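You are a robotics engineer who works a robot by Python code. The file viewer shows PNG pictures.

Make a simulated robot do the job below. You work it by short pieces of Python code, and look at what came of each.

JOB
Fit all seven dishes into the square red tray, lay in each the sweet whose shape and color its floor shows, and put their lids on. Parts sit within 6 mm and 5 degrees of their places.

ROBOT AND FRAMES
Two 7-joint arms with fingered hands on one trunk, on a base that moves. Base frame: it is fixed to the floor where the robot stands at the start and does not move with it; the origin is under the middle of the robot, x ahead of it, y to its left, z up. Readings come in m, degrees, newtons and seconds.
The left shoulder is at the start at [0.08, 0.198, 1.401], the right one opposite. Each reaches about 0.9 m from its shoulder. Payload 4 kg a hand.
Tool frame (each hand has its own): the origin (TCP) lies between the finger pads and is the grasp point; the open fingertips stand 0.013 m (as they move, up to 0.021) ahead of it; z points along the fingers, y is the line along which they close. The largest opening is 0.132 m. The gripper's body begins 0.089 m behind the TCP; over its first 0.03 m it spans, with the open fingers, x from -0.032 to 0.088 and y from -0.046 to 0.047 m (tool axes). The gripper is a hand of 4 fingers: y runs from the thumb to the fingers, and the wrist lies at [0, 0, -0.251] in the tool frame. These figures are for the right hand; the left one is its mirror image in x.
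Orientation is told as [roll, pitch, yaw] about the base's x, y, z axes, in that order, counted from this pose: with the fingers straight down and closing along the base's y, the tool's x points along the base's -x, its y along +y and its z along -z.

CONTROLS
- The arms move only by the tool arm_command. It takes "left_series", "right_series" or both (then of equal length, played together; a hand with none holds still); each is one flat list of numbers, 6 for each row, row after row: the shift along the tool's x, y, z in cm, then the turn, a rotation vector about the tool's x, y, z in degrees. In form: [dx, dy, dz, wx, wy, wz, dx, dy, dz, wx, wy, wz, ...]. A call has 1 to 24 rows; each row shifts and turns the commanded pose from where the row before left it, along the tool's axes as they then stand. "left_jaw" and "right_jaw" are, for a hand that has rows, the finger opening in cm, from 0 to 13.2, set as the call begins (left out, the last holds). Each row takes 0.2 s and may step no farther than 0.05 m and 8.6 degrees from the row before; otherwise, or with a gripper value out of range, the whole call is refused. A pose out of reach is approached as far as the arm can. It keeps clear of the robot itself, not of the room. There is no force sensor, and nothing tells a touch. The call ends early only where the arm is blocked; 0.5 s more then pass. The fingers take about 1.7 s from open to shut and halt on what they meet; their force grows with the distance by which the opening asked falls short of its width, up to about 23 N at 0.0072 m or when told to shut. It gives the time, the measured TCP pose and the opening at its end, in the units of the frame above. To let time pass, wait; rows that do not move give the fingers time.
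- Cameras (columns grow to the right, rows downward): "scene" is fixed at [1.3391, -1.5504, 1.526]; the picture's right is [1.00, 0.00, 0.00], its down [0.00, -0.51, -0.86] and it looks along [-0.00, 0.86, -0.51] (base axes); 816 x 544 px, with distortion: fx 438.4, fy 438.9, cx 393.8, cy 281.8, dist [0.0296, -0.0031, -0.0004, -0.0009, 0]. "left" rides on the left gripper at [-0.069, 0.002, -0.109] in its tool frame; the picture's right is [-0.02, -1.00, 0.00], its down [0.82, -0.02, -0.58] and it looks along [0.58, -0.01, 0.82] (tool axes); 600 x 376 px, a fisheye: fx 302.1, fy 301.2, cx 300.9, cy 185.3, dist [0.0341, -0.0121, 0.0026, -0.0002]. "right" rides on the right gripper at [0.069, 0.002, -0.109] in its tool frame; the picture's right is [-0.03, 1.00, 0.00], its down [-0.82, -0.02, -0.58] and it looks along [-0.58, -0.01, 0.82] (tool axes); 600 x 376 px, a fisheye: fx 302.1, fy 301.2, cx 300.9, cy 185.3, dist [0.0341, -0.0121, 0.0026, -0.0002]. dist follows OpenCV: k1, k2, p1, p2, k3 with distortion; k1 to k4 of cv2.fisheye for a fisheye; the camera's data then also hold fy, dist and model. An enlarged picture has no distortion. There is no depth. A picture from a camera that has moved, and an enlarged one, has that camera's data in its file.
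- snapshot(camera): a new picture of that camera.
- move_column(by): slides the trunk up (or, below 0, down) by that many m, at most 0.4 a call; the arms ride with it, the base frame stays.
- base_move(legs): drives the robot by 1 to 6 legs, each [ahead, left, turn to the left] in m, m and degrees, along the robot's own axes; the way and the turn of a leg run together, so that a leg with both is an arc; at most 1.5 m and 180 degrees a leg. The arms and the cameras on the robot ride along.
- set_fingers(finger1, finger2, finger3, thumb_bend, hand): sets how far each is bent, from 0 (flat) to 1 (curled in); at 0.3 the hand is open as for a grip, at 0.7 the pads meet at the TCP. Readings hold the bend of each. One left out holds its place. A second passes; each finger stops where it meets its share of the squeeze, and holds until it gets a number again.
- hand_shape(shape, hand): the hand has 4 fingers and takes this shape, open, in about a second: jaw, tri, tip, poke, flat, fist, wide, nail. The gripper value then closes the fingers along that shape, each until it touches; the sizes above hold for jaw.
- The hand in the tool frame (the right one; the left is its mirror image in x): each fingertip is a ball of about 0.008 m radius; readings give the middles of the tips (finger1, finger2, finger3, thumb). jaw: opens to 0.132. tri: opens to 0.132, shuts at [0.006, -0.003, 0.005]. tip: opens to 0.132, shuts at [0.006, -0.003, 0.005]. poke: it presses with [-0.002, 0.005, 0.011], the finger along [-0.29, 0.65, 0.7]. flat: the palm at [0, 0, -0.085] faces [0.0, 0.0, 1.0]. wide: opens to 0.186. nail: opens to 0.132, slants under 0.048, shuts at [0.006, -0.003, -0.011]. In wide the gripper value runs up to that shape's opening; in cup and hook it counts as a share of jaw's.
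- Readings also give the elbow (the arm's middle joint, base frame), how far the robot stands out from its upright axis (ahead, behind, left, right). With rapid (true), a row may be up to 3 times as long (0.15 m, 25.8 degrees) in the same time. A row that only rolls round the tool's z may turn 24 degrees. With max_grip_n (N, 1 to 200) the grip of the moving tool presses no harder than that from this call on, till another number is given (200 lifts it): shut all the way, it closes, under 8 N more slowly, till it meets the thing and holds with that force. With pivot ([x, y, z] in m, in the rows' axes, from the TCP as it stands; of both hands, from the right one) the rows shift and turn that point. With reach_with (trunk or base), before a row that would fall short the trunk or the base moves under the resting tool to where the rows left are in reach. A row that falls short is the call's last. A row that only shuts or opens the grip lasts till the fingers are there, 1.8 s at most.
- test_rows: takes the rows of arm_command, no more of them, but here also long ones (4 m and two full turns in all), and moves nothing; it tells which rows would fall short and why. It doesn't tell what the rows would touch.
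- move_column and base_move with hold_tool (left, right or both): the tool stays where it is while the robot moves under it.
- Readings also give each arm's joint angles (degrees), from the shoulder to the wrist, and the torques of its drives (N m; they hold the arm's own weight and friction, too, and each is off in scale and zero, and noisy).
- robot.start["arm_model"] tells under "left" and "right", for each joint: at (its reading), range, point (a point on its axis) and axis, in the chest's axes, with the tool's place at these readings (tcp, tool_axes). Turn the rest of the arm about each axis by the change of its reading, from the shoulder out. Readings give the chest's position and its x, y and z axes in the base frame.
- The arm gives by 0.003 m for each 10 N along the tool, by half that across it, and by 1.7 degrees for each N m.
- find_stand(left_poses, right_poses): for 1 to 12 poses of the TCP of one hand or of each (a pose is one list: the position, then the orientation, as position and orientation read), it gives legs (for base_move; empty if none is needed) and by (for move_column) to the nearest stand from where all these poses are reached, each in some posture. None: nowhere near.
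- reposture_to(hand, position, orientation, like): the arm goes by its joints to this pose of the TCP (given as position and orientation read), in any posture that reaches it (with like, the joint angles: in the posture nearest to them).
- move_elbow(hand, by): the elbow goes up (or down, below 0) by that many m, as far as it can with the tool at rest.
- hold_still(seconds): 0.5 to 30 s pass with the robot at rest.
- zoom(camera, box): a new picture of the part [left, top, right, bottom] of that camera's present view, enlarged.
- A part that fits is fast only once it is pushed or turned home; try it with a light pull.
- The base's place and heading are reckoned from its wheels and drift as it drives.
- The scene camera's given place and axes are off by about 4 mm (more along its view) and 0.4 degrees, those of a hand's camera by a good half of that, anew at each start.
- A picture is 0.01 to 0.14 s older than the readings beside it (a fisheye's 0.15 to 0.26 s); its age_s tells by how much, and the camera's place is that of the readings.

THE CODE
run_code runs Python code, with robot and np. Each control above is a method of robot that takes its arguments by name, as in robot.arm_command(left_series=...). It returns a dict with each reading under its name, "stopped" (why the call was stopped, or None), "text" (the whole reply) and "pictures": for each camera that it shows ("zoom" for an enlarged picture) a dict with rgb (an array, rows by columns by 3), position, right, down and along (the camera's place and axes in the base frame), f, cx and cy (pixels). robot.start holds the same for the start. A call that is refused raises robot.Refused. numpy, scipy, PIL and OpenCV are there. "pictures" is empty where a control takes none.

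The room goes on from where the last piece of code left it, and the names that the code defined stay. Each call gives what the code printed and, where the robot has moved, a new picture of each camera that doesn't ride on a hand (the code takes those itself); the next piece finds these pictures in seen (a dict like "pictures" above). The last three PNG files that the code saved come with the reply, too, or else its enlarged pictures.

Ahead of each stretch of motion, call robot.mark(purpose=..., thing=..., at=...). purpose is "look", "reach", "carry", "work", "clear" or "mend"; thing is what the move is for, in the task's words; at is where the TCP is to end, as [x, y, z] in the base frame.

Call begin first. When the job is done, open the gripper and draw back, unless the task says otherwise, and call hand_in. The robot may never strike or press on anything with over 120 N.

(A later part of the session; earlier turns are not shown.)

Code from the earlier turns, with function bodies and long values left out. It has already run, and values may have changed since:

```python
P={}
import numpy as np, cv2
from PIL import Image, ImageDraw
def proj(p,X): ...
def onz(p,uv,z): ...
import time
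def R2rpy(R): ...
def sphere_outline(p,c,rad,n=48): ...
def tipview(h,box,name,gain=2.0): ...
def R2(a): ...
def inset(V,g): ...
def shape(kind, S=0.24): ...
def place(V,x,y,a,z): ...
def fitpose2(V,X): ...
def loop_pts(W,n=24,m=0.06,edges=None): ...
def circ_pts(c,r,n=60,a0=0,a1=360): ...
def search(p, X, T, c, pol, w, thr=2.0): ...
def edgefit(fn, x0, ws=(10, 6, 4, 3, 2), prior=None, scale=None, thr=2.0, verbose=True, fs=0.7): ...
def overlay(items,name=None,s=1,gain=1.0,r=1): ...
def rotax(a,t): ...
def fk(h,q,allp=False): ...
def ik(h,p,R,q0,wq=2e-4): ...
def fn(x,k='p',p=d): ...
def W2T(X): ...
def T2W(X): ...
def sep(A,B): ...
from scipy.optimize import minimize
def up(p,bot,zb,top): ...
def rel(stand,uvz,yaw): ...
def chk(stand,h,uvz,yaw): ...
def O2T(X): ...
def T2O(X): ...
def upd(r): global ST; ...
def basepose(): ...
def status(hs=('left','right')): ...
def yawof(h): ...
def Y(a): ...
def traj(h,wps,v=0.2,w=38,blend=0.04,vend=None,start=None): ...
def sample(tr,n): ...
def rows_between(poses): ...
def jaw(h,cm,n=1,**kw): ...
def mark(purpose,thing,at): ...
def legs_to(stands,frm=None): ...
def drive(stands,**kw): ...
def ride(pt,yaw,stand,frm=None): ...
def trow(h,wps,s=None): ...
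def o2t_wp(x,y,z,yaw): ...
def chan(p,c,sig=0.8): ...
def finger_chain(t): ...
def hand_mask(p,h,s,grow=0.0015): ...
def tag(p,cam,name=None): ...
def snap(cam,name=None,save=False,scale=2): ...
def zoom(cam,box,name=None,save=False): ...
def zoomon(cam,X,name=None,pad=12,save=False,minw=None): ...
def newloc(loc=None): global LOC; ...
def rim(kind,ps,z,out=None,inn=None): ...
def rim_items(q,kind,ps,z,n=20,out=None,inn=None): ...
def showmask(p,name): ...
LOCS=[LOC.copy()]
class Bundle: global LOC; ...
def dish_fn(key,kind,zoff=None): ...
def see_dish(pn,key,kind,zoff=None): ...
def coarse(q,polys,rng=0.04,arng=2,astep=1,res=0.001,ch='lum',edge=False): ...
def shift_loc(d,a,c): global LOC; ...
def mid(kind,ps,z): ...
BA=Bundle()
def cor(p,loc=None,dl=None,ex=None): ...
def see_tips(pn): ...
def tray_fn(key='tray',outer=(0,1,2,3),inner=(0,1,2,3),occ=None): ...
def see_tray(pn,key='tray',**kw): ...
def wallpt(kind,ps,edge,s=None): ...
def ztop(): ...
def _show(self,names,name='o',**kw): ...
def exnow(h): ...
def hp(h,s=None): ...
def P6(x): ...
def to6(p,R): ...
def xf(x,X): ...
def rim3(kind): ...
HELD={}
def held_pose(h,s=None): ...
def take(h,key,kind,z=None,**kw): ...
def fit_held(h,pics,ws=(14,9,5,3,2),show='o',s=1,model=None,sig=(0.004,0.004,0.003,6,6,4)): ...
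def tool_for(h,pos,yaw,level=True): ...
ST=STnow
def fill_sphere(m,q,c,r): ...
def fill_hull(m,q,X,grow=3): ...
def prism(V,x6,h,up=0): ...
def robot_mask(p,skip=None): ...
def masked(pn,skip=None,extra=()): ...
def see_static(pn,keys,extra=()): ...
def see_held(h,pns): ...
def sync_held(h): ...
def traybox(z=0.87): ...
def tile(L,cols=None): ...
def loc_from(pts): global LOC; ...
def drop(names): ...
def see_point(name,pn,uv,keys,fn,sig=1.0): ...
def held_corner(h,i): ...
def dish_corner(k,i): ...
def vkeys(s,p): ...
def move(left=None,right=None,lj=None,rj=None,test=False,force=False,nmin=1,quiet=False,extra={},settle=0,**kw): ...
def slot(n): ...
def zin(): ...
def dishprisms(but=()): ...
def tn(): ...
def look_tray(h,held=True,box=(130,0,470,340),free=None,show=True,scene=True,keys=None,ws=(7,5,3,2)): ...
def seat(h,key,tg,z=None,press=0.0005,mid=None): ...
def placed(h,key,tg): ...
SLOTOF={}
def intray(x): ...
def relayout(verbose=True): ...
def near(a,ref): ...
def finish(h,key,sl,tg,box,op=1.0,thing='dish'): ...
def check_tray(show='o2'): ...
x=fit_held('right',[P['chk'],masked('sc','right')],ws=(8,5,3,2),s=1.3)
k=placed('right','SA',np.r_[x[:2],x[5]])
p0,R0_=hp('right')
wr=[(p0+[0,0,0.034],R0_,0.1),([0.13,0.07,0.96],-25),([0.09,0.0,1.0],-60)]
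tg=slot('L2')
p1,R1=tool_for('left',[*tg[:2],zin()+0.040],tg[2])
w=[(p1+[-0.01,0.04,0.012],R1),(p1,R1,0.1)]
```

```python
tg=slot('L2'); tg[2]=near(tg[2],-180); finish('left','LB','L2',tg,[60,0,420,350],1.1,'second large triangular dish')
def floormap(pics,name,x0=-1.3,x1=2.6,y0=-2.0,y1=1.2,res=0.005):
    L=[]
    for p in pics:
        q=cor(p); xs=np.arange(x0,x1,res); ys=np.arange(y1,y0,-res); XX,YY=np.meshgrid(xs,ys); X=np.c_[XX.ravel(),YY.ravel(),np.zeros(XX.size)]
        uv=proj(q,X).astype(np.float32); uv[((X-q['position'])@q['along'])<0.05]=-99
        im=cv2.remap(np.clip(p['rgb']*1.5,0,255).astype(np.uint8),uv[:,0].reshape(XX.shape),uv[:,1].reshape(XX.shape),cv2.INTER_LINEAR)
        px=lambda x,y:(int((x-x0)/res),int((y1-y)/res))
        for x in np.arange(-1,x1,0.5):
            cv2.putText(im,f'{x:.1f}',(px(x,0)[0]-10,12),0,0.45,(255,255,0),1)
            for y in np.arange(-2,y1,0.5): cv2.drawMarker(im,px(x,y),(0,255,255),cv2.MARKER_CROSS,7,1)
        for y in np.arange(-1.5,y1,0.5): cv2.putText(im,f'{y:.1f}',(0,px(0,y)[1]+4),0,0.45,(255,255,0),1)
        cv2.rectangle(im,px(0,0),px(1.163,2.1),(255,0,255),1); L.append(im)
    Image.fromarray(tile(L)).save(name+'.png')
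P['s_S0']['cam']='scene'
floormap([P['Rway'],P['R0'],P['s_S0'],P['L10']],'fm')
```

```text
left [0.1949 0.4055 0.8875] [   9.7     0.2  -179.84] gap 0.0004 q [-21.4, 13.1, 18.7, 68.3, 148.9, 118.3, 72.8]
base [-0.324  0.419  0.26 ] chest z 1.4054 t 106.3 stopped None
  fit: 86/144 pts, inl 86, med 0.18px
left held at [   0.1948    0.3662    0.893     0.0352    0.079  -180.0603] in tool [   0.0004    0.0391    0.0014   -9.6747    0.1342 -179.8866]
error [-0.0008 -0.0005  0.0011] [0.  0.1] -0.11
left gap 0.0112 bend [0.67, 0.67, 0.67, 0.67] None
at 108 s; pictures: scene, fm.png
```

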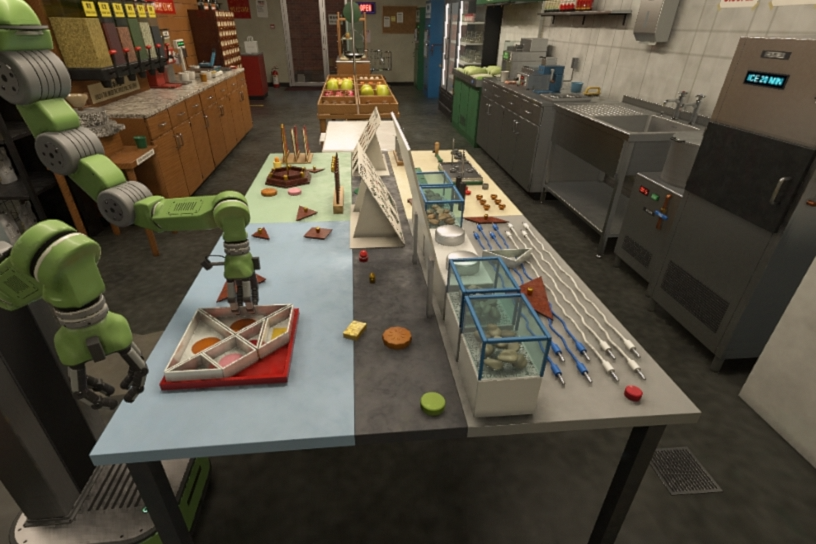

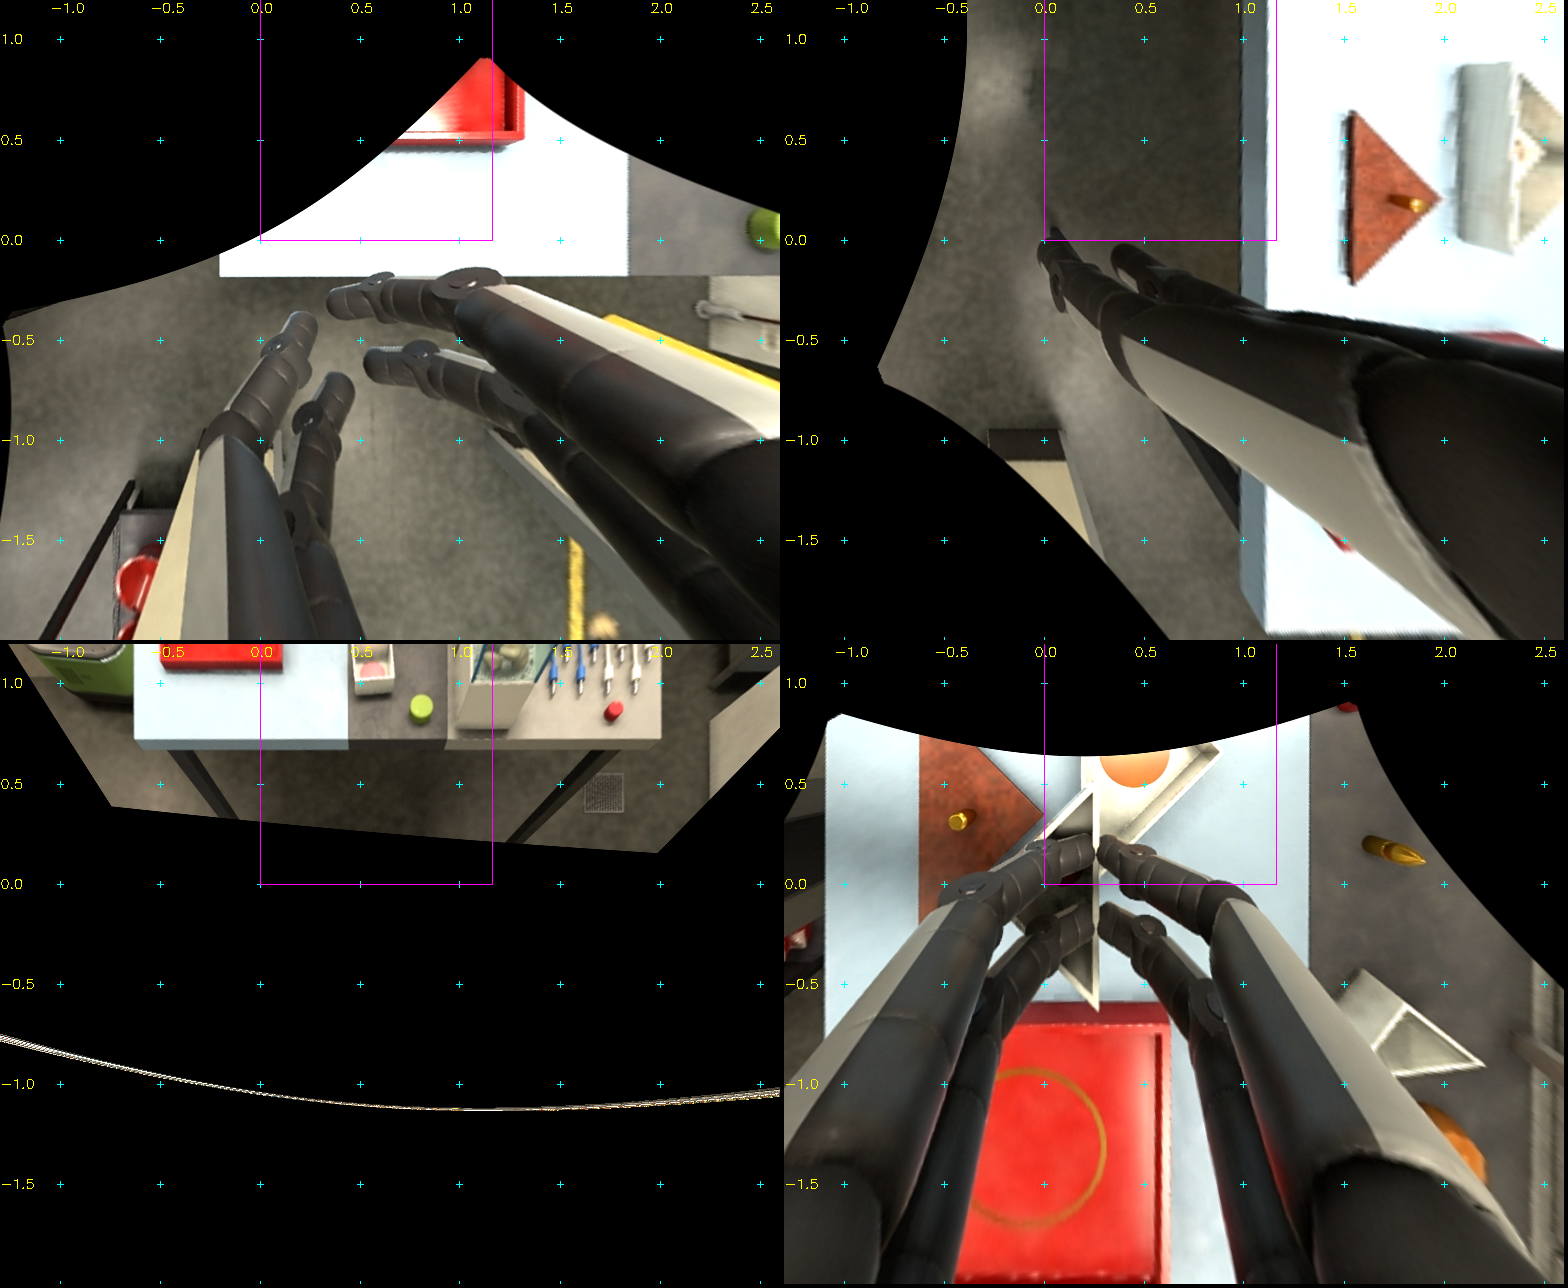

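```python
def relwp(x,y,z,yaw):
    b=basepose(); return np.r_[R2(b[2])@[x,y]+b[:2],z],yaw+b[2]
p0,R0_=hp('left')
mark('clear','second large triangular dish',relwp(0.40,0.02,1.0,45)[0])
wl=[(p0+[0,0,0.035],R0_,0.1),([0.15,0.43,0.97],130),relwp(0.40,0.02,1.0,45)]
wr=[relwp(0.40,-0.42,1.0,-100)]
move(left=wl,right=wr,w=41)
upd(robot.hand_shape(shape='tip',hand='right')); print(ST['right_fingertips'],ST['right_bend'],ST['stands out'])
check_tray()
mark('reach','medium triangular dish',[1.014,0.635,0.89])
drive([(-0.36,-0.15,25),(0.1,-0.52,80),(0.72,-0.52,90)]); newloc()
snap('right','Rw2',True); snap('left','Lw2',True)
```

```text
left [0.0755 0.4403 1.0004] [ 0.    0.   44.96] gap 0.0113 q [-29.4, -27.8, 72.9, 68.1, 118.9, 149.1, -76.6]
right [0.0777 0.0021 1.0008] [  0.    -0.4  -99.84] gap 0.0082 q [34.6, -12.9, 53.2, 78.2, 104.4, 165.0, 79.8]
base [-0.324  0.419  0.26 ] chest z 1.4074 t 112.8 stopped None
[[0.0181, 0.0729, 0.006], [-0.0186, 0.0721, 0.0061], [-0.0186, -0.0735, 0.0063], [0.0186, -0.073, 0.0058]] [0.31, 0.31, 0.31, 0.32] [0.483, 0.275, 0.313, 0.47]
  st113.7:LA*: 120/120 inl 120 med 0.10;  st113.7:LB*: 120/120 inl 120 med 0.13;  st113.7:PA*: 160/160 inl 160 med 0.15;  st113.7:SA*: 120/120 inl 120 med 0.10;  st113.7:SB*: 120/120 inl 120 med 0.10;  st113.7:SQ*: 160/160 inl 160 med 0.11;  st113.7:tray: 35/144 inl 34 med 0.12;  st113.7:ring: 0/140 inl 0 med -1.00;
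offsets {'L1': [-1.5, -0.2], 'L2': [-1.5, 1.8], 'M': [1.4, -1.4], 'S1': [-1.3, -0.8], 'Q': [-0.8, -1.4], 'S2': [-0.7, 0.2], 'P': [1.4, 0.0]}
gaps [('L1|wallu-', 2.1), ('L1|L2', 2.8), ('L1|S1', 2.0), ('L1|Q', 2.5), ('L1|S2', 2.1), ('L2|wallu-', 3.1), ('L2|wallv+', 1.8), ('L2|S2', 2.6), ('M|wallu+', 2.2), ('M|wallv-', 2.2), ('M|Q', 2.8), ('M|P', 2.2), ('S1|wallu-', 3.4), ('S1|wallv-', 2.7), ('S1|Q', 1.0), ('Q|wallv-', 2.5), ('Q|S2', 2.2), ('S2|P', 3.3), ('P|wallu+', 2.1)]
{'LA*': np.float64(-0.02), 'LB*': np.float64(-0.03), 'PA*': np.float64(0.15), 'SA*': np.float64(0.07), 'SB*': np.float64(0.44), 'SQ*': np.float64(-0.32)}
legs [[-0.1604, -0.5515, 24.74], [-0.014, -0.6135, 55.0], [0.0541, -0.6184, 10.0]]
left [ 0.7103 -0.1245  1.0001] [  0.     0.   135.56] gap 0.0113 q [-29.4, -27.7, 72.7, 68.1, 119.0, 149.0, -76.5]
right [ 1.1475 -0.1183  0.9992] [-0.   -0.4  -9.24] gap 0.1305 q [34.6, -12.8, 53.1, 78.2, 104.4, 165.0, 79.8]
base [ 0.73  -0.518 90.46 ] chest z 1.4053 t 124.9 stopped None
at 125 s; pictures: scene, o2.png, Rw2.png, Lw2.png
```

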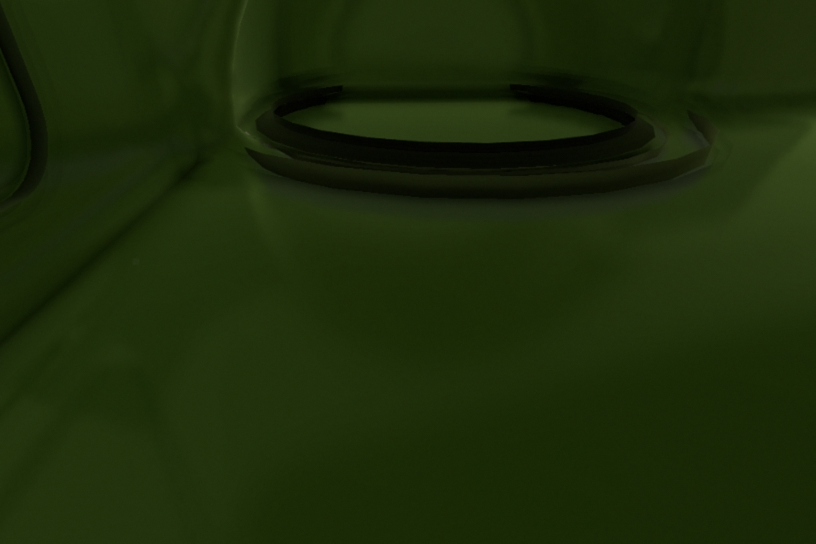

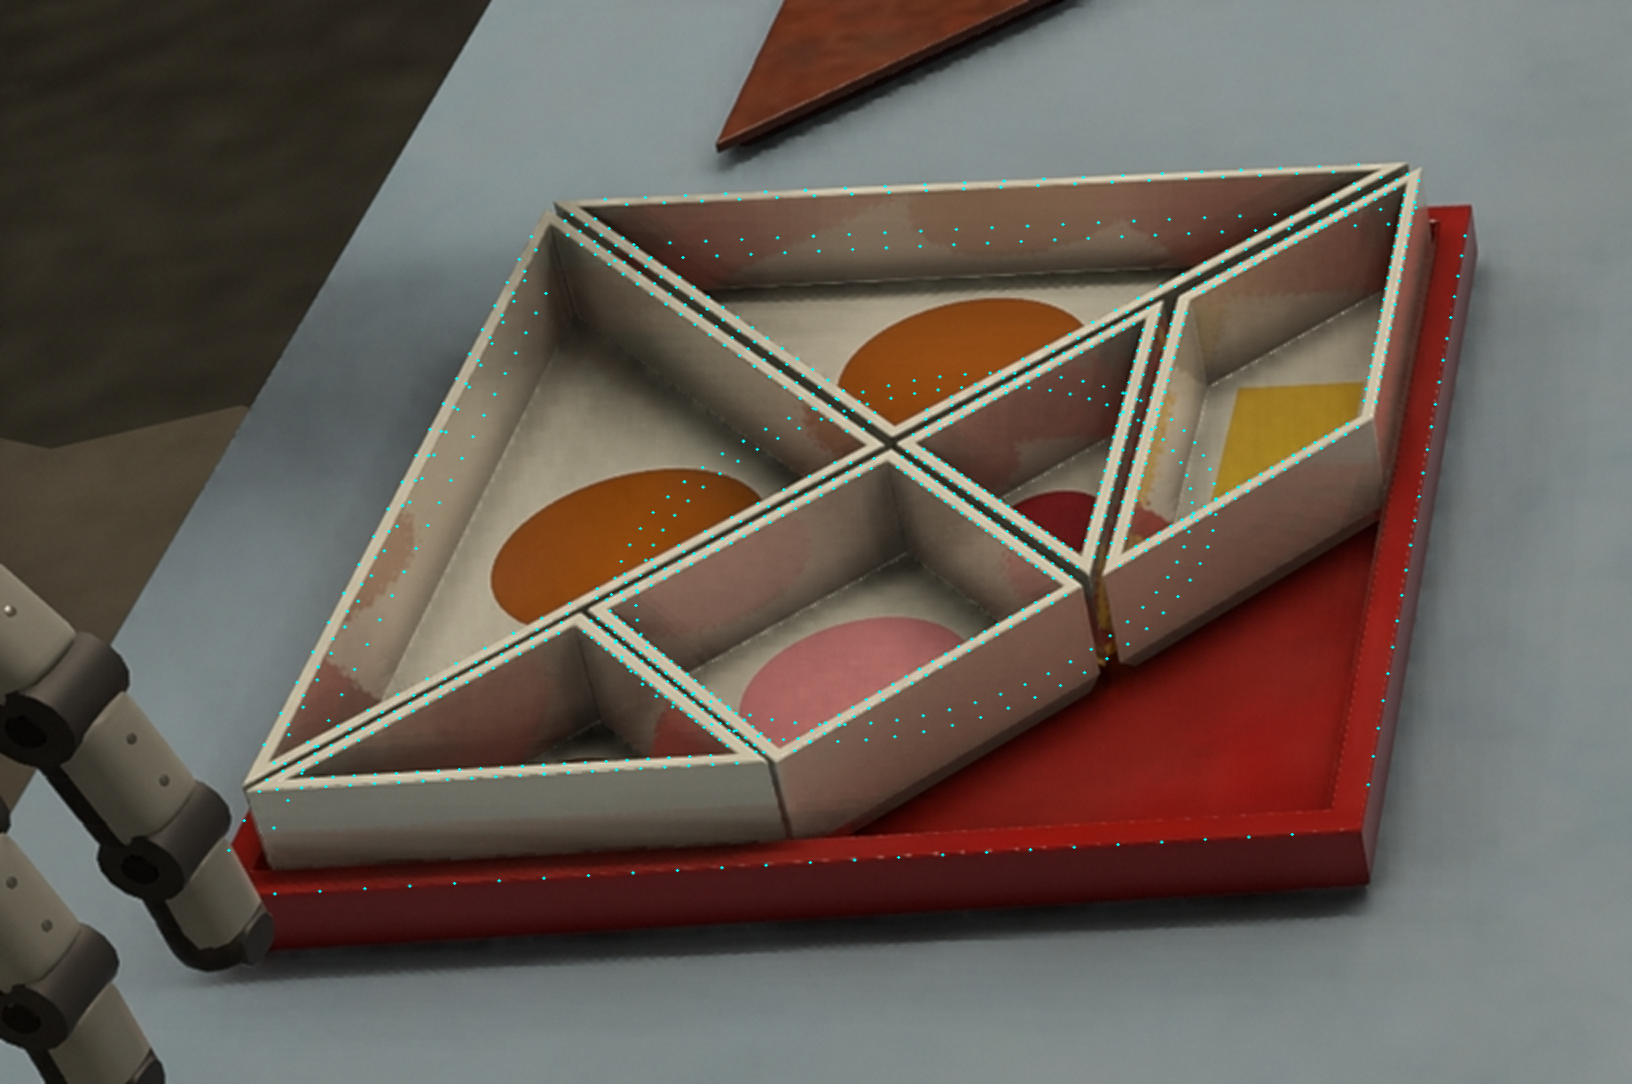

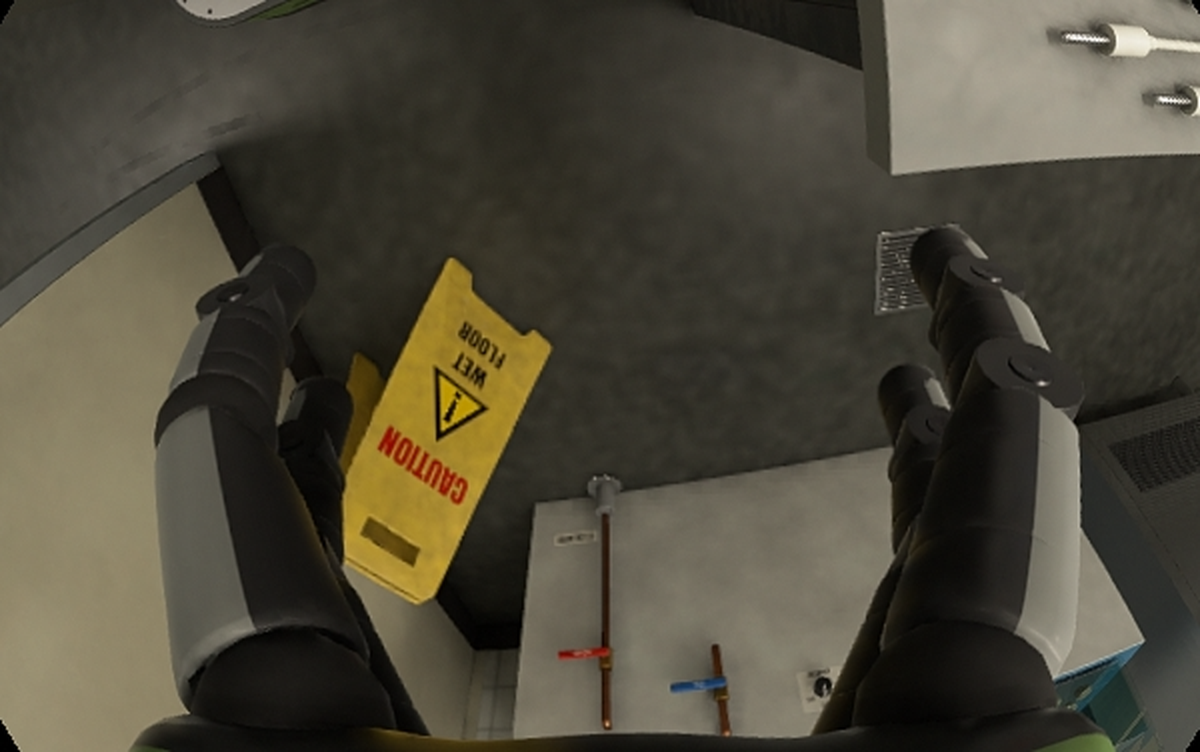

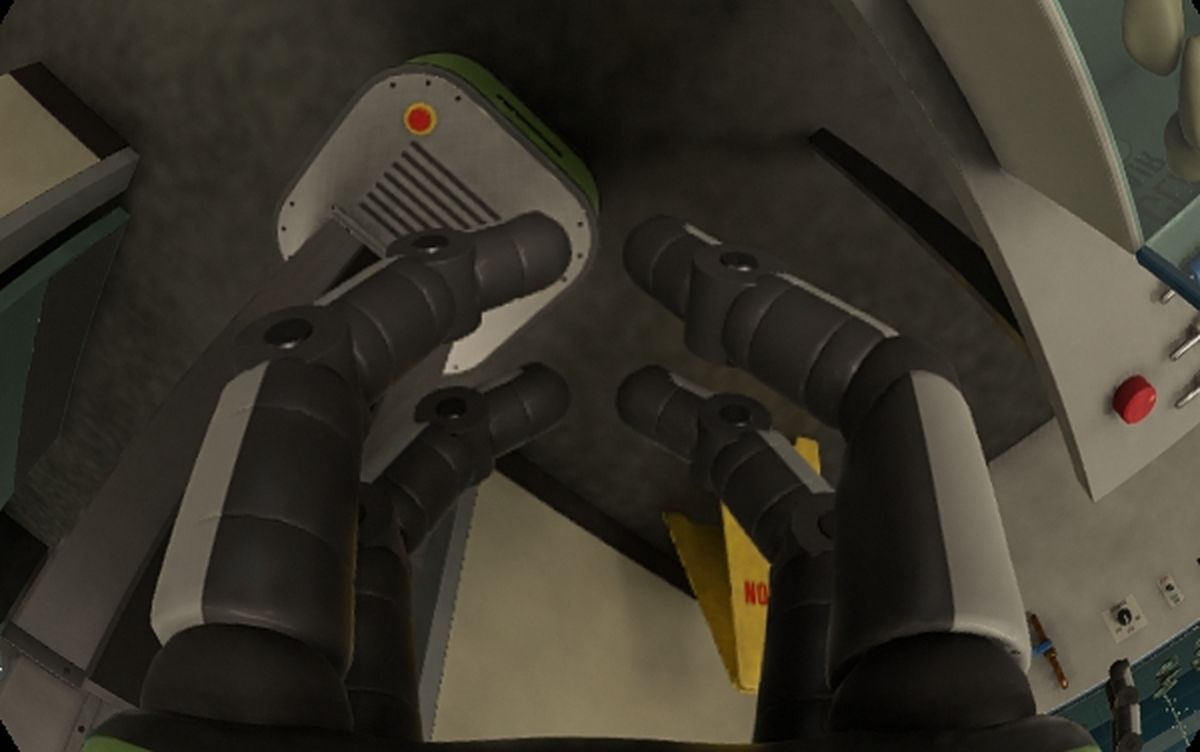

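```python
qr=cor(P['Rw2']); ql=cor(P['Lw2']); f2=lambda q,pts,z:onz(q,np.array(pts)/2-0.25,z)[:,:2].round(3).tolist()
print('sign',f2(qr,[(452,258),(468,272),(535,330),(551,348),(358,353)],0),f2(ql,[(797,438),(817,438),(665,513)],0))
print('table corner',f2(qr,[(891,174)],0.851),f2(ql,[(1094,501)],0.851),'red',f2(ql,[(1138,400)],0.865))
print('leg',f2(qr,[(695,14)],0),f2(ql,[(808,137),(822,128)],0))
print('wall',f2(qr,[(215,153),(535,504),(885,449),(603,483)],0),f2(ql,[(138,153),(505,453),(40,63)],0))
b=basepose(); B=onz(ql,np.array([(405,64),(340,120),(283,200),(278,240),(470,85),(560,160),(597,215),(590,265),(520,325),(455,375)])/2,0.26)[:,:2]; print(((B-b[:2])@R2(b[2])).round(3).tolist())
B=onz(ql,np.array([(415,57),(450,54),(480,68),(580,160),(598,200)])/2,0.08)[:,:2]; print(((B-b[:2])@R2(b[2])).round(3).tolist())
print(ST['stands out'])
```

```text
sign [[1.52, -0.505], [1.558, -0.482], [1.722, -0.38], [1.775, -0.357], [1.7, -0.805]] [[1.725, -0.388], [1.764, -0.349], [1.708, -0.808]]
table corner [[1.173, 0.009]] [[1.171, 0.01]] red [[1.055, 0.06]]
leg [[1.142, 0.041]] [[1.103, 0.043], [1.106, 0.075]]
wall [[1.161, -0.94], [2.264, -0.523], [2.254, 0.442], [2.214, -0.324]] [[0.12, -0.954], [1.257, -0.96], [-0.254, -0.959]]
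[[0.19, 0.191], [0.061, 0.213], [-0.107, 0.212], [-0.174, 0.181], [0.23, 0.102], [0.24, -0.064], [0.22, -0.162], [0.155, -0.214], [-0.003, -0.213], [-0.162, -0.203]]
[[0.157, 0.212], [0.201, 0.171], [0.218, 0.117], [0.222, -0.115], [0.194, -0.19]]
[0.485, 0.275, 0.312, 0.471]
at 125 s; pictures: none, as the robot has not moved
```

```python
lib16=r'''
def rrect(x0,x1,y,r,n=5):
    out=[]
    for cx,cy,a in ((x1-r,y-r,0),(x0+r,y-r,90),(x0+r,-y+r,180),(x1-r,-y+r,270)):
        for t in np.radians(np.linspace(a,a+90,n)): out.append((cx+r*np.cos(t),cy+r*np.sin(t)))
    return np.array(out)
def box2(x0,x1,y0,y1): return np.array([(x0,y0),(x1,y0),(x1,y1),(x0,y1)],float)
def sepd(A,B):
    best=-9
    for U,V in ((A,B),(B,A)):
        t=np.roll(U,-1,0)-U; n=np.c_[t[:,1],-t[:,0]]/np.linalg.norm(t,axis=1)[:,None]
        best=max(best,np.max(np.min(n@V.T,1)-np.sum(n*U,1)))
    return best
BASEP=rrect(-0.275,0.24,0.23,0.07,3); COLP=box2(-0.26,-0.03,-0.14,0.14)
def arc(s0,s1,n=10):
    l=legs_to([s1],s0)[0]; out=[]
    for f in np.linspace(0,1,n+1)[1:]:
        t=np.radians(l[2]*f); V=np.array([[np.sin(t),-(1-np.cos(t))],[1-np.cos(t),np.sin(t)]])/t if abs(t)>1e-5 else np.eye(2)
        out.append(np.r_[np.array(s0[:2])+R2(s0[2])@V@(np.array(l[:2])*f),s0[2]+l[2]*f])
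    return out
def clear(path,hands,off=(0,0),n=10,detail=False):
    o=np.array(off); res={}
    low={'leg':box2(1.095,1.135,0.03,0.07),'leg0':box2(0.03,0.07,0.03,0.07),'sign':np.array([(1.51,-0.515),(1.69,-0.815),(1.95,-0.66),(1.767,-0.365)]),'wallA':box2(1.13,3,-1.2,-0.95),'wallB':box2(-0.3,0.12,-1.2,-0.95),'wallC':box2(2.18,3,-1,3)}
    tall={'tank':box2(0.66,0.86,0.015,2.0)}
    for s0,s1 in zip(path[:-1],path[1:]):
        for s in arc(s0,s1,n):
            R=R2(s[2]).T; f=lambda A:A@R+s[:2]-o
            for k,B in low.items(): res[k]=min(res.get(k,9),sepd(f(BASEP),B))
            res['top']=min(res.get('top',9),sepd(f(COLP),box2(0,1.163,0,2.1)))
            for i,H in enumerate(hands):
                res['tank%d'%i]=min(res.get('tank%d'%i,9),sepd(f(H),tall['tank']))
                res['hw%d'%i]=min(res.get('hw%d'%i,9),sepd(f(H),low['wallA']),sepd(f(H),low['wallB']),sepd(f(H),low['wallC']))
    return res if detail else np.array(list(res.values()))
def handpolys():
    b=basepose(); out=[]
    for h in ('left','right'):
        tp,tR=hp(h); sx=1 if h=='right' else -1; X=np.array([[0.09*sx,0.02,-0.11],[0.09*sx,-0.02,-0.11],[0.035,0.085,0],[-0.035,0.085,0],[0.035,-0.085,0],[-0.035,-0.085,0]])@tR.T+tp
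        if h in HELD: X=np.vstack([X,xf(held_pose(h),place(HELD[h].get('V',shape(HELD[h]['kind']) if HELD[h]['kind'] else None),0,0,0,0))])
        X=(X[:,:2]-b[:2])@R2(b[2]); H=cv2.convexHull(X.astype(np.float32))[:,0].astype(float)
        if cv2.contourArea(H.astype(np.float32),True)<0: H=H[::-1]
        out.append(H)
    return out
def plan(start,mids,end,off=(0,0),iters=500):
    H=handpolys(); x0=np.array(mids,float).ravel(); sc=np.tile([0.05,0.05,8],len(mids))
    def cost(z):
        m=(x0+z*sc).reshape(-1,3); path=[start,*m,end]; c=clear(path,H,off,6)
        L=sum(np.linalg.norm(np.subtract(a[:2],b[:2]))+0.003*abs(a[2]-b[2]) for a,b in zip(path[:-1],path[1:]))
        return np.log(np.sum(np.exp(-np.minimum(c,0.16)*80)))/80+0.04*L
    o=minimize(cost,np.zeros(len(x0)),method='Powell',options=dict(maxfev=iters,xtol=0.05,ftol=1e-3)); m=(x0+o.x*sc).reshape(-1,3)
    print(m.round(3).tolist(),{k:round(float(v),3) for k,v in clear([start,*m,end],H,off,14,True).items()}); return list(m)+[np.array(end,float)]
'''
open('lib.py','a').write(lib16); exec(lib16)
F=(1.43,0.63,180)
t0=time.time(); path=plan(basepose(),[(1.06,-0.39,112),(1.3,-0.224,120),(1.55,0.02,140)],F,off=(0.009,0.009)); print(time.time()-t0)
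```

```text
[[1.159, -0.4, 120.936], [1.334, -0.201, 131.541], [1.467, 0.104, 179.961]] {'leg': 0.063, 'leg0': 0.554, 'sign': 0.029, 'wallA': 0.198, 'wallB': 0.462, 'wallC': 0.427, 'top': 0.288, 'tank0': 0.028, 'hw0': 0.731, 'tank1': 0.075, 'hw1': 0.729}
12.037201642990112
at 125 s; pictures: none, as the robot has not moved
```

```python
b=basepose(); H=handpolys(); H[0]=H[0]+[-0.06,-0.08]
F=np.array([1.37,0.60,180])
for path in ([b,(1.13,-0.325,119),(1.53,-0.085,122),(1.52,0.25,170),F],[b,(1.12,-0.33,118),(1.50,-0.10,122),(1.51,0.22,165),F]):
    print({k:round(float(v),3) for k,v in clear(path,H,(0.009,0.009),14,True).items()})
print(move(left=[relwp(0.34,-0.06,1.0,45)],test=True))
```

```text
{'leg': 0.068, 'leg0': 0.552, 'sign': 0.075, 'wallA': 0.224, 'wallB': 0.464, 'wallC': 0.299, 'top': 0.228, 'tank0': 0.042, 'hw0': 0.698, 'tank1': 0.015, 'hw1': 0.448}
{'leg': 0.066, 'leg0': 0.551, 'sign': 0.073, 'wallA': 0.225, 'wallB': 0.463, 'wallC': 0.324, 'top': 0.228, 'tank0': 0.04, 'hw0': 0.697, 'tank1': 0.015, 'hw1': 0.478}
4 rows: in reach
True
at 125 s; pictures: scene
```

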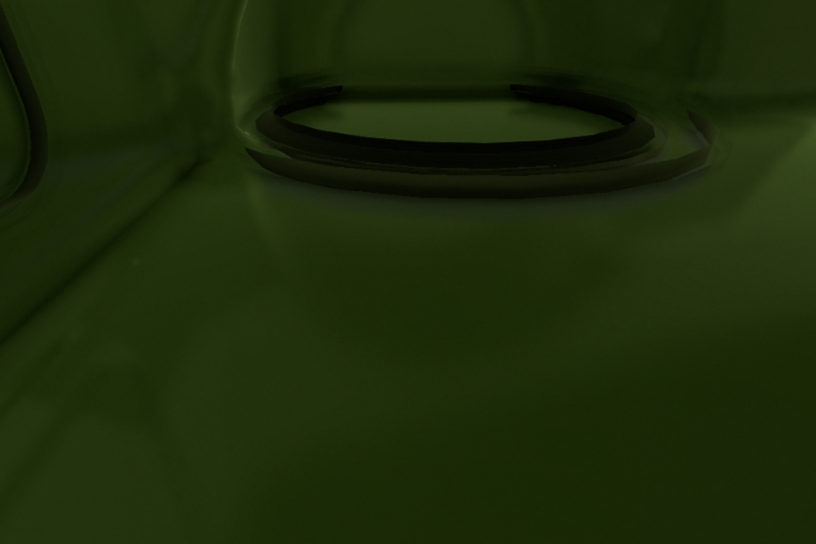

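```python
F=np.array([1.43,0.61,180])
move(left=[relwp(0.34,-0.06,1.0,45)],lj=1.6)
drive([(1.13,-0.328,119),(1.52,-0.092,122),(1.53,0.25,170),F]); newloc(); upd(robot.hold_still(seconds=0.5))
snap('left','LF',True); snap('right','RF',True); zoom('scene',[440,190,660,420],'SF',True);
```

```text
left [ 0.787  -0.1788  1.0006] [  0.    -0.1  135.56] gap 0.0167 q [-44.4, -26.3, 71.0, 68.5, 118.7, 149.2, -61.8]
base [ 0.73  -0.518 90.46 ] chest z 1.4093 t 126.2 stopped None
legs [[0.0833, -0.4397, 28.54], [0.0054, -0.4559, 3.0], [0.1884, -0.2978, 48.0], [0.1312, -0.3504, 10.0]]
left [1.0995 0.6688 1.0007] [   0.2     0.1  -134.74] gap 0.0167 q [-44.2, -26.3, 71.0, 68.6, 118.8, 149.2, -61.9]
right [1.0434 1.0277 1.0001] [-0.1  -0.2  80.36] gap 0.1305 q [34.5, -12.3, 52.0, 78.8, 104.9, 164.5, 80.3]
base [   1.441    0.613 -179.84 ] chest z 1.4096 t 136.8 stopped None
at 137 s; pictures: scene, LF.png, RF.png, SF.png
```

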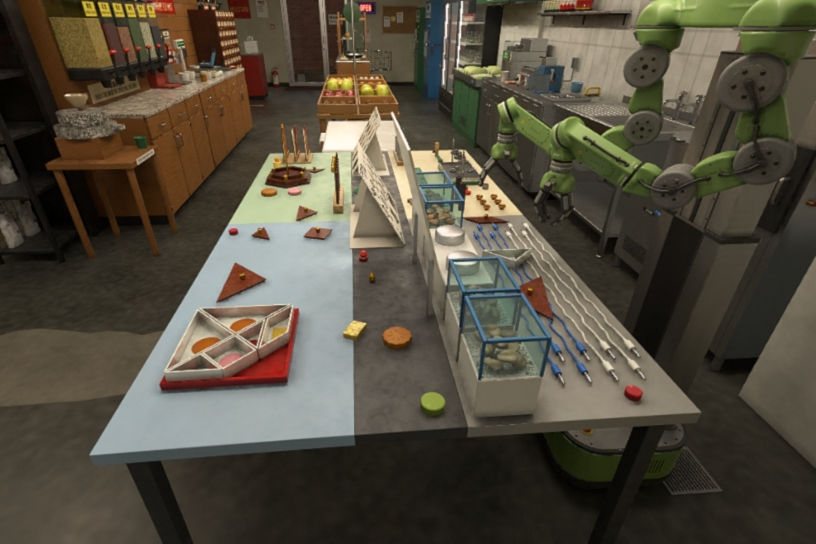

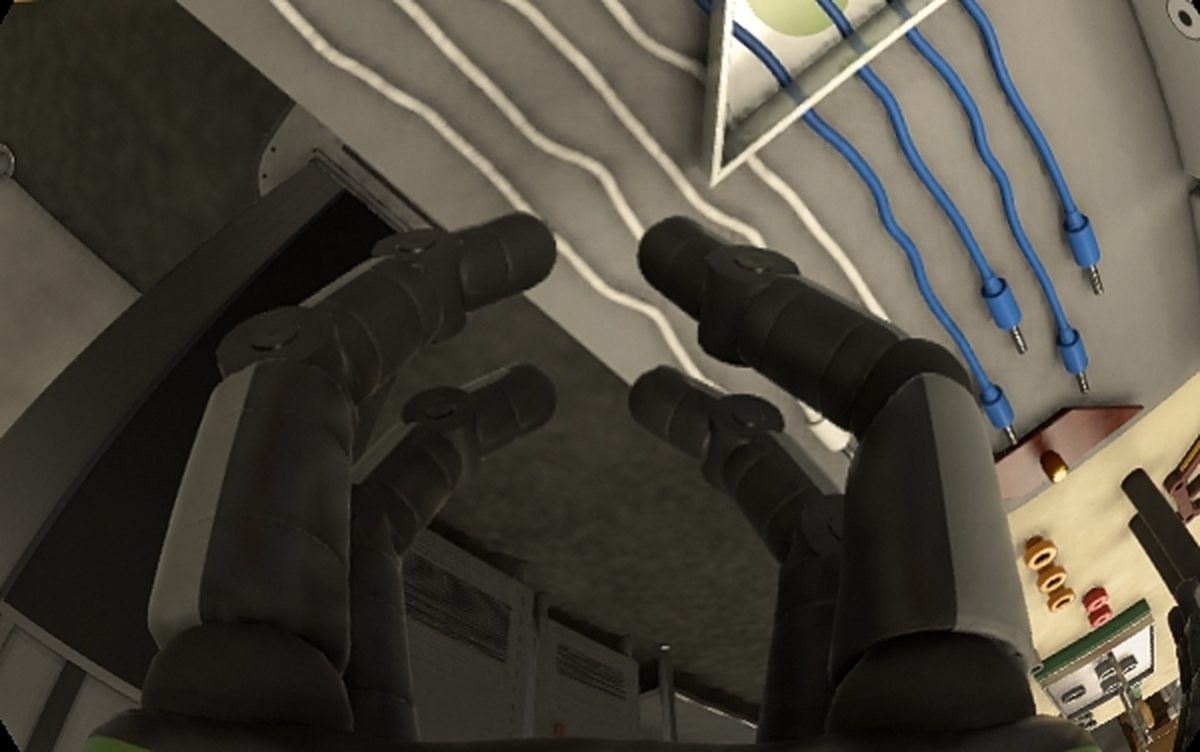

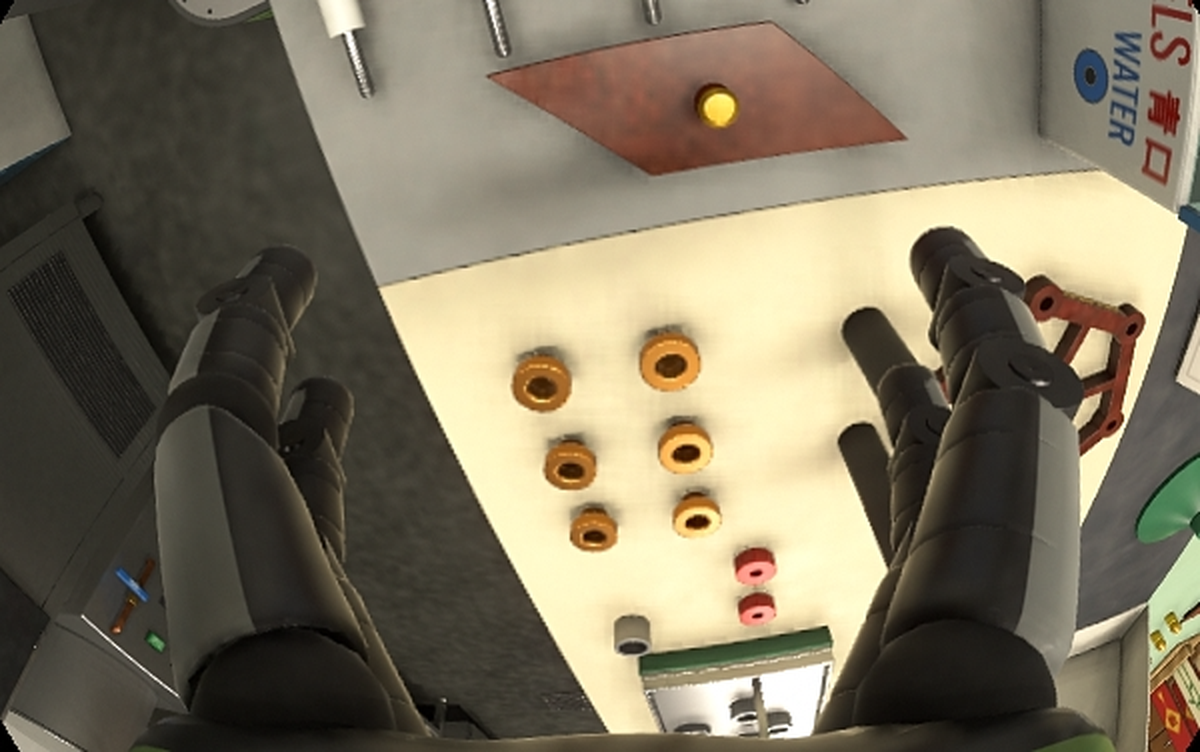

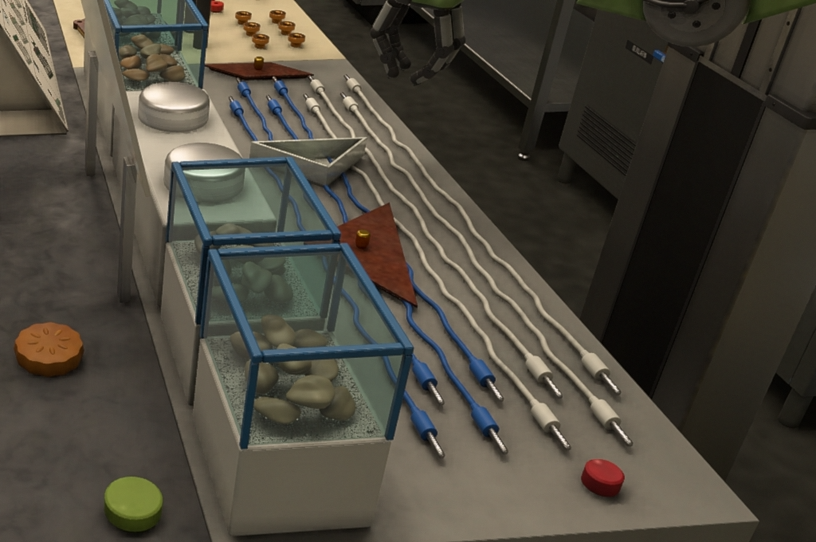

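```python
a='left'+tn(); zoom('left',[320,0,500,120],a)
d_,a_,c_,sc=coarse(cor(P[a]),[mid('M',BA.x['M'],ztop())],rng=0.035); print(d_,a_,sc); shift_loc(d_,0,c_)
kl=('loc',len(LOCS)-1); BA.pr[kl]=(BA.pr[kl][0],np.array([0.05,0.05,1]))
n=see_static(a,['M']); BA.run(n,ws=(14,8,5,3),free=[kl]); BA.show(n,'o2'); status()
gp,ga=wallpt('M',BA.x['M'],2,0.042); ga=near(ga+180,-135); print(gp,ga)
if sc>4:
    mark('reach','medium triangular dish',[*gp,ztop()])
    move(left=[([gp[0]+0.01,gp[1],0.945],ga),([*gp,ztop()+0.03],ga,0.1)],settle=2)
    a='left'+tn(); zoom('left',[230,0,520,320],a); n=see_static(a,['M']); BA.run(n,ws=(12,8,5,3,2)); BA.show(n,s=2); print(wallpt('M',BA.x['M'],2,0.042),hp('left')[0])
```

```text
[0.007 0.011] 1.0 13.2874975
  left137.4:M: 73/120 inl 51 med 0.59;
left [1.0911 0.6543 1.0003] [   0.13    0.07 -135.58] gap 0.0167 q [-44.3, -26.3, 71.0, 68.6, 118.8, 149.2, -61.9]
right [1.0403 1.0159 1.0006] [ 0.  -0.3 79.6] gap 0.1305 q [34.6, -12.3, 52.0, 78.8, 104.9, 164.5, 80.3]
base [   1.433    0.596 -180.604] chest z 1.409 t 137.4 stopped None
[1.0097 0.6355] -134.83237753227115
left [1.0094 0.638  0.9142] [  -0.1   -0.2 -135. ] gap 0.0168 q [-34.6, -9.1, 48.7, 62.7, 134.4, 127.5, -55.4]
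base [   1.433    0.596 -180.604] chest z 1.4091 t 139.0 stopped None
  left139.0:M: 100/120 inl 98 med 0.19;
(array([1.0097, 0.6354]), np.float64(45.21192924690742)) [1.0086 0.6366 0.9143]
at 139 s; pictures: scene, o2.png, o.png
```

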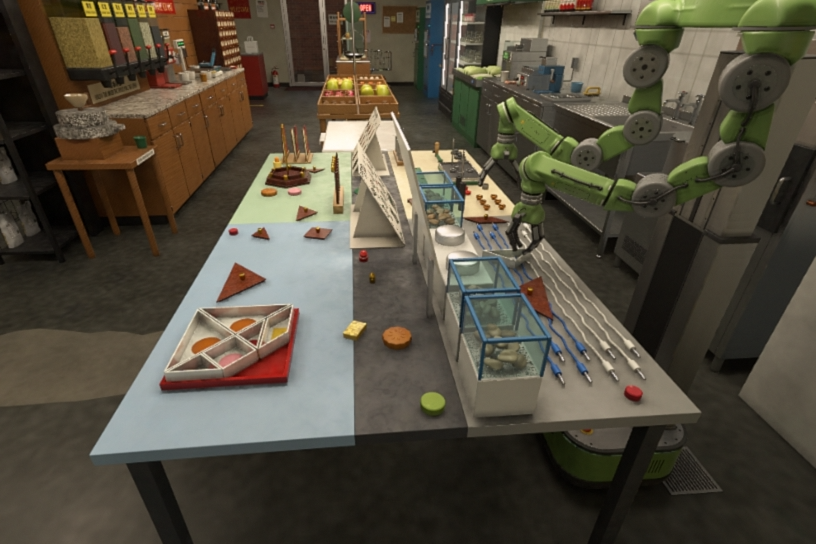

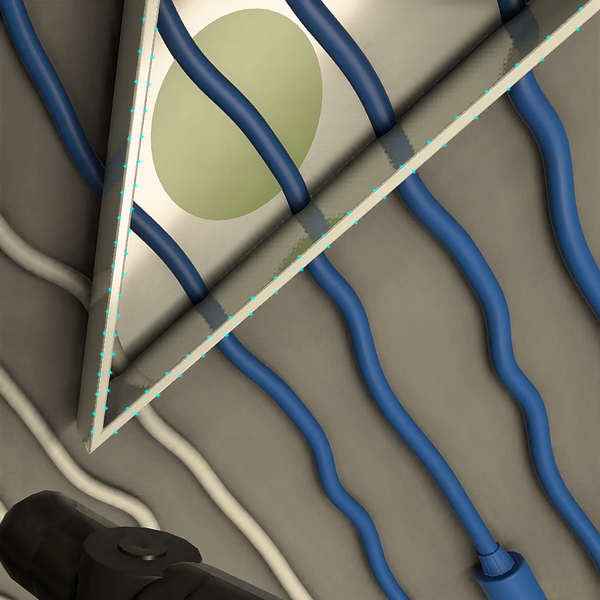

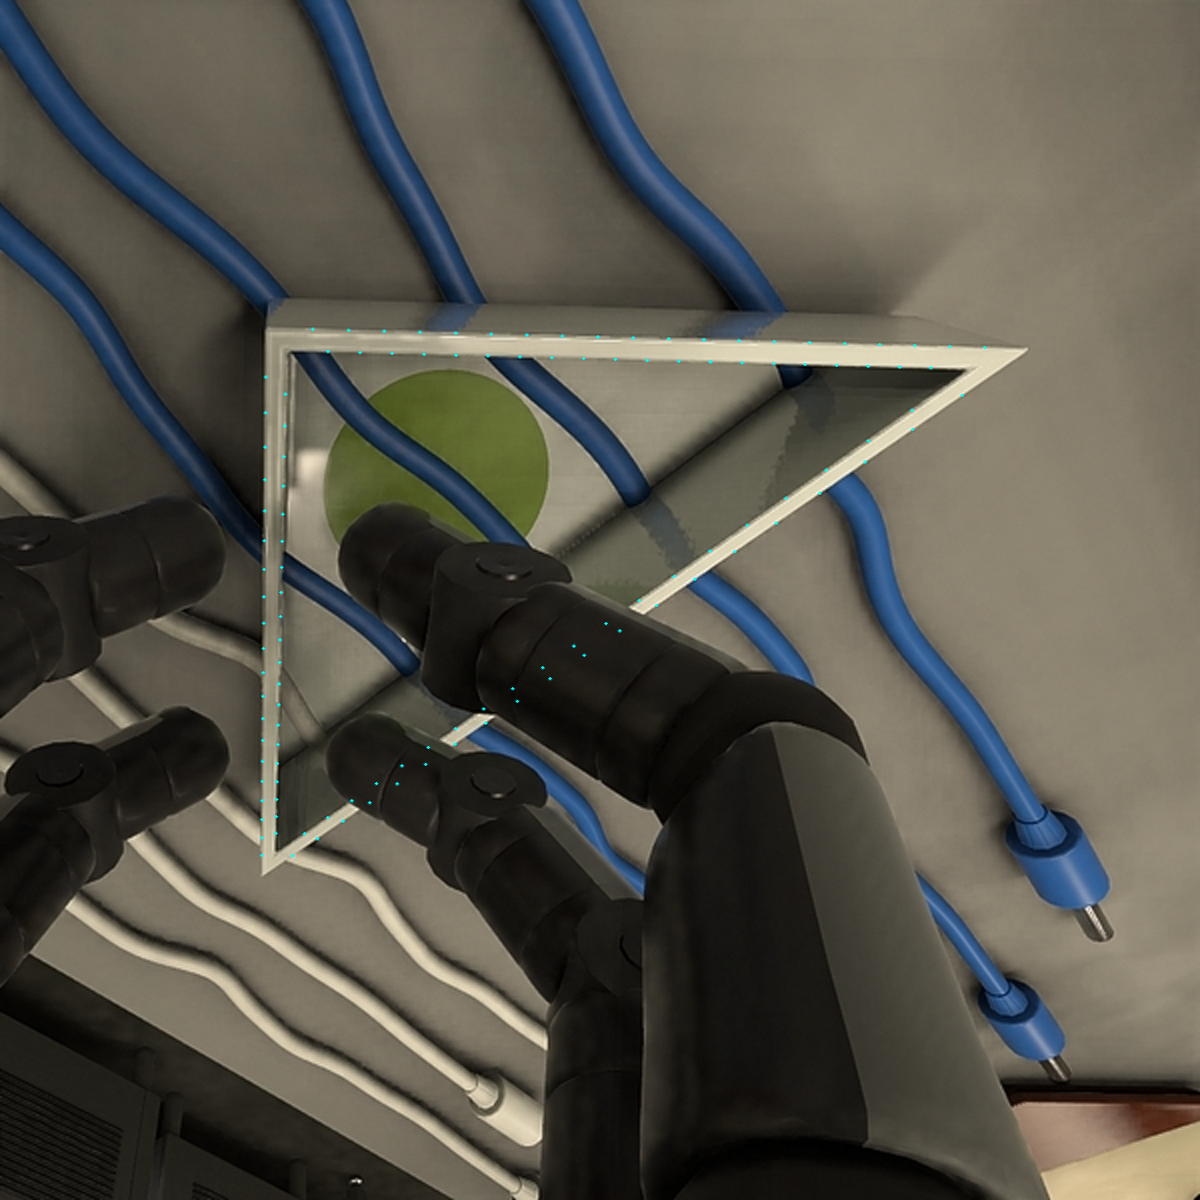

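```python
gp,ga=wallpt('M',BA.x['M'],2,0.042); ga=near(ga+180,-135)
move(left=[([*gp,ztop()+0.018],ga),([*gp,ztop()-0.004],ga)],v=0.07)
jaw('left',0); take('left','M','M')
mark('carry','medium triangular dish',[0.317,0.205,0.89])
move(left=[([*gp,ztop()+0.018],ga)],v=0.03,settle=1)
a='left'+tn(); zoom('left',[230,0,580,320],a); fit_held('left',[P[a]],ws=(30,20,12,6,3,2),sig=(0.002,0.002,0.003,8,8,2),s=1.5); zoom('scene',[440,195,576,286],'sM',True);
```

```text
left [1.0108 0.6348 0.8792] [   0.      0.3  -134.46] gap 0.0168 q [-34.2, -7.2, 42.9, 61.9, 139.0, 120.5, -50.9]
base [   1.432    0.596 -180.563] chest z 1.4091 t 140.4 stopped None
left gap 0.0 bend [0.71, 0.71, 0.7, 0.7] None
left [1.0091 0.6346 0.9036] [  -0.1    -0.1  -134.96] gap 0.0 q [-34.4, -8.6, 46.7, 62.8, 135.8, 125.4, -54.2]
base [   1.432    0.596 -180.563] chest z 1.4091 t 143.3 stopped None
  fit: 100/144 pts, inl 99, med 0.17px
left held at [  0.9788   0.6597   0.907    0.634    1.3187 180.5865] in tool [  -0.0035   -0.0387   -0.0039    0.5925   -1.4067 -135.5329]
at 143 s; pictures: scene, o.png, sM.png
```

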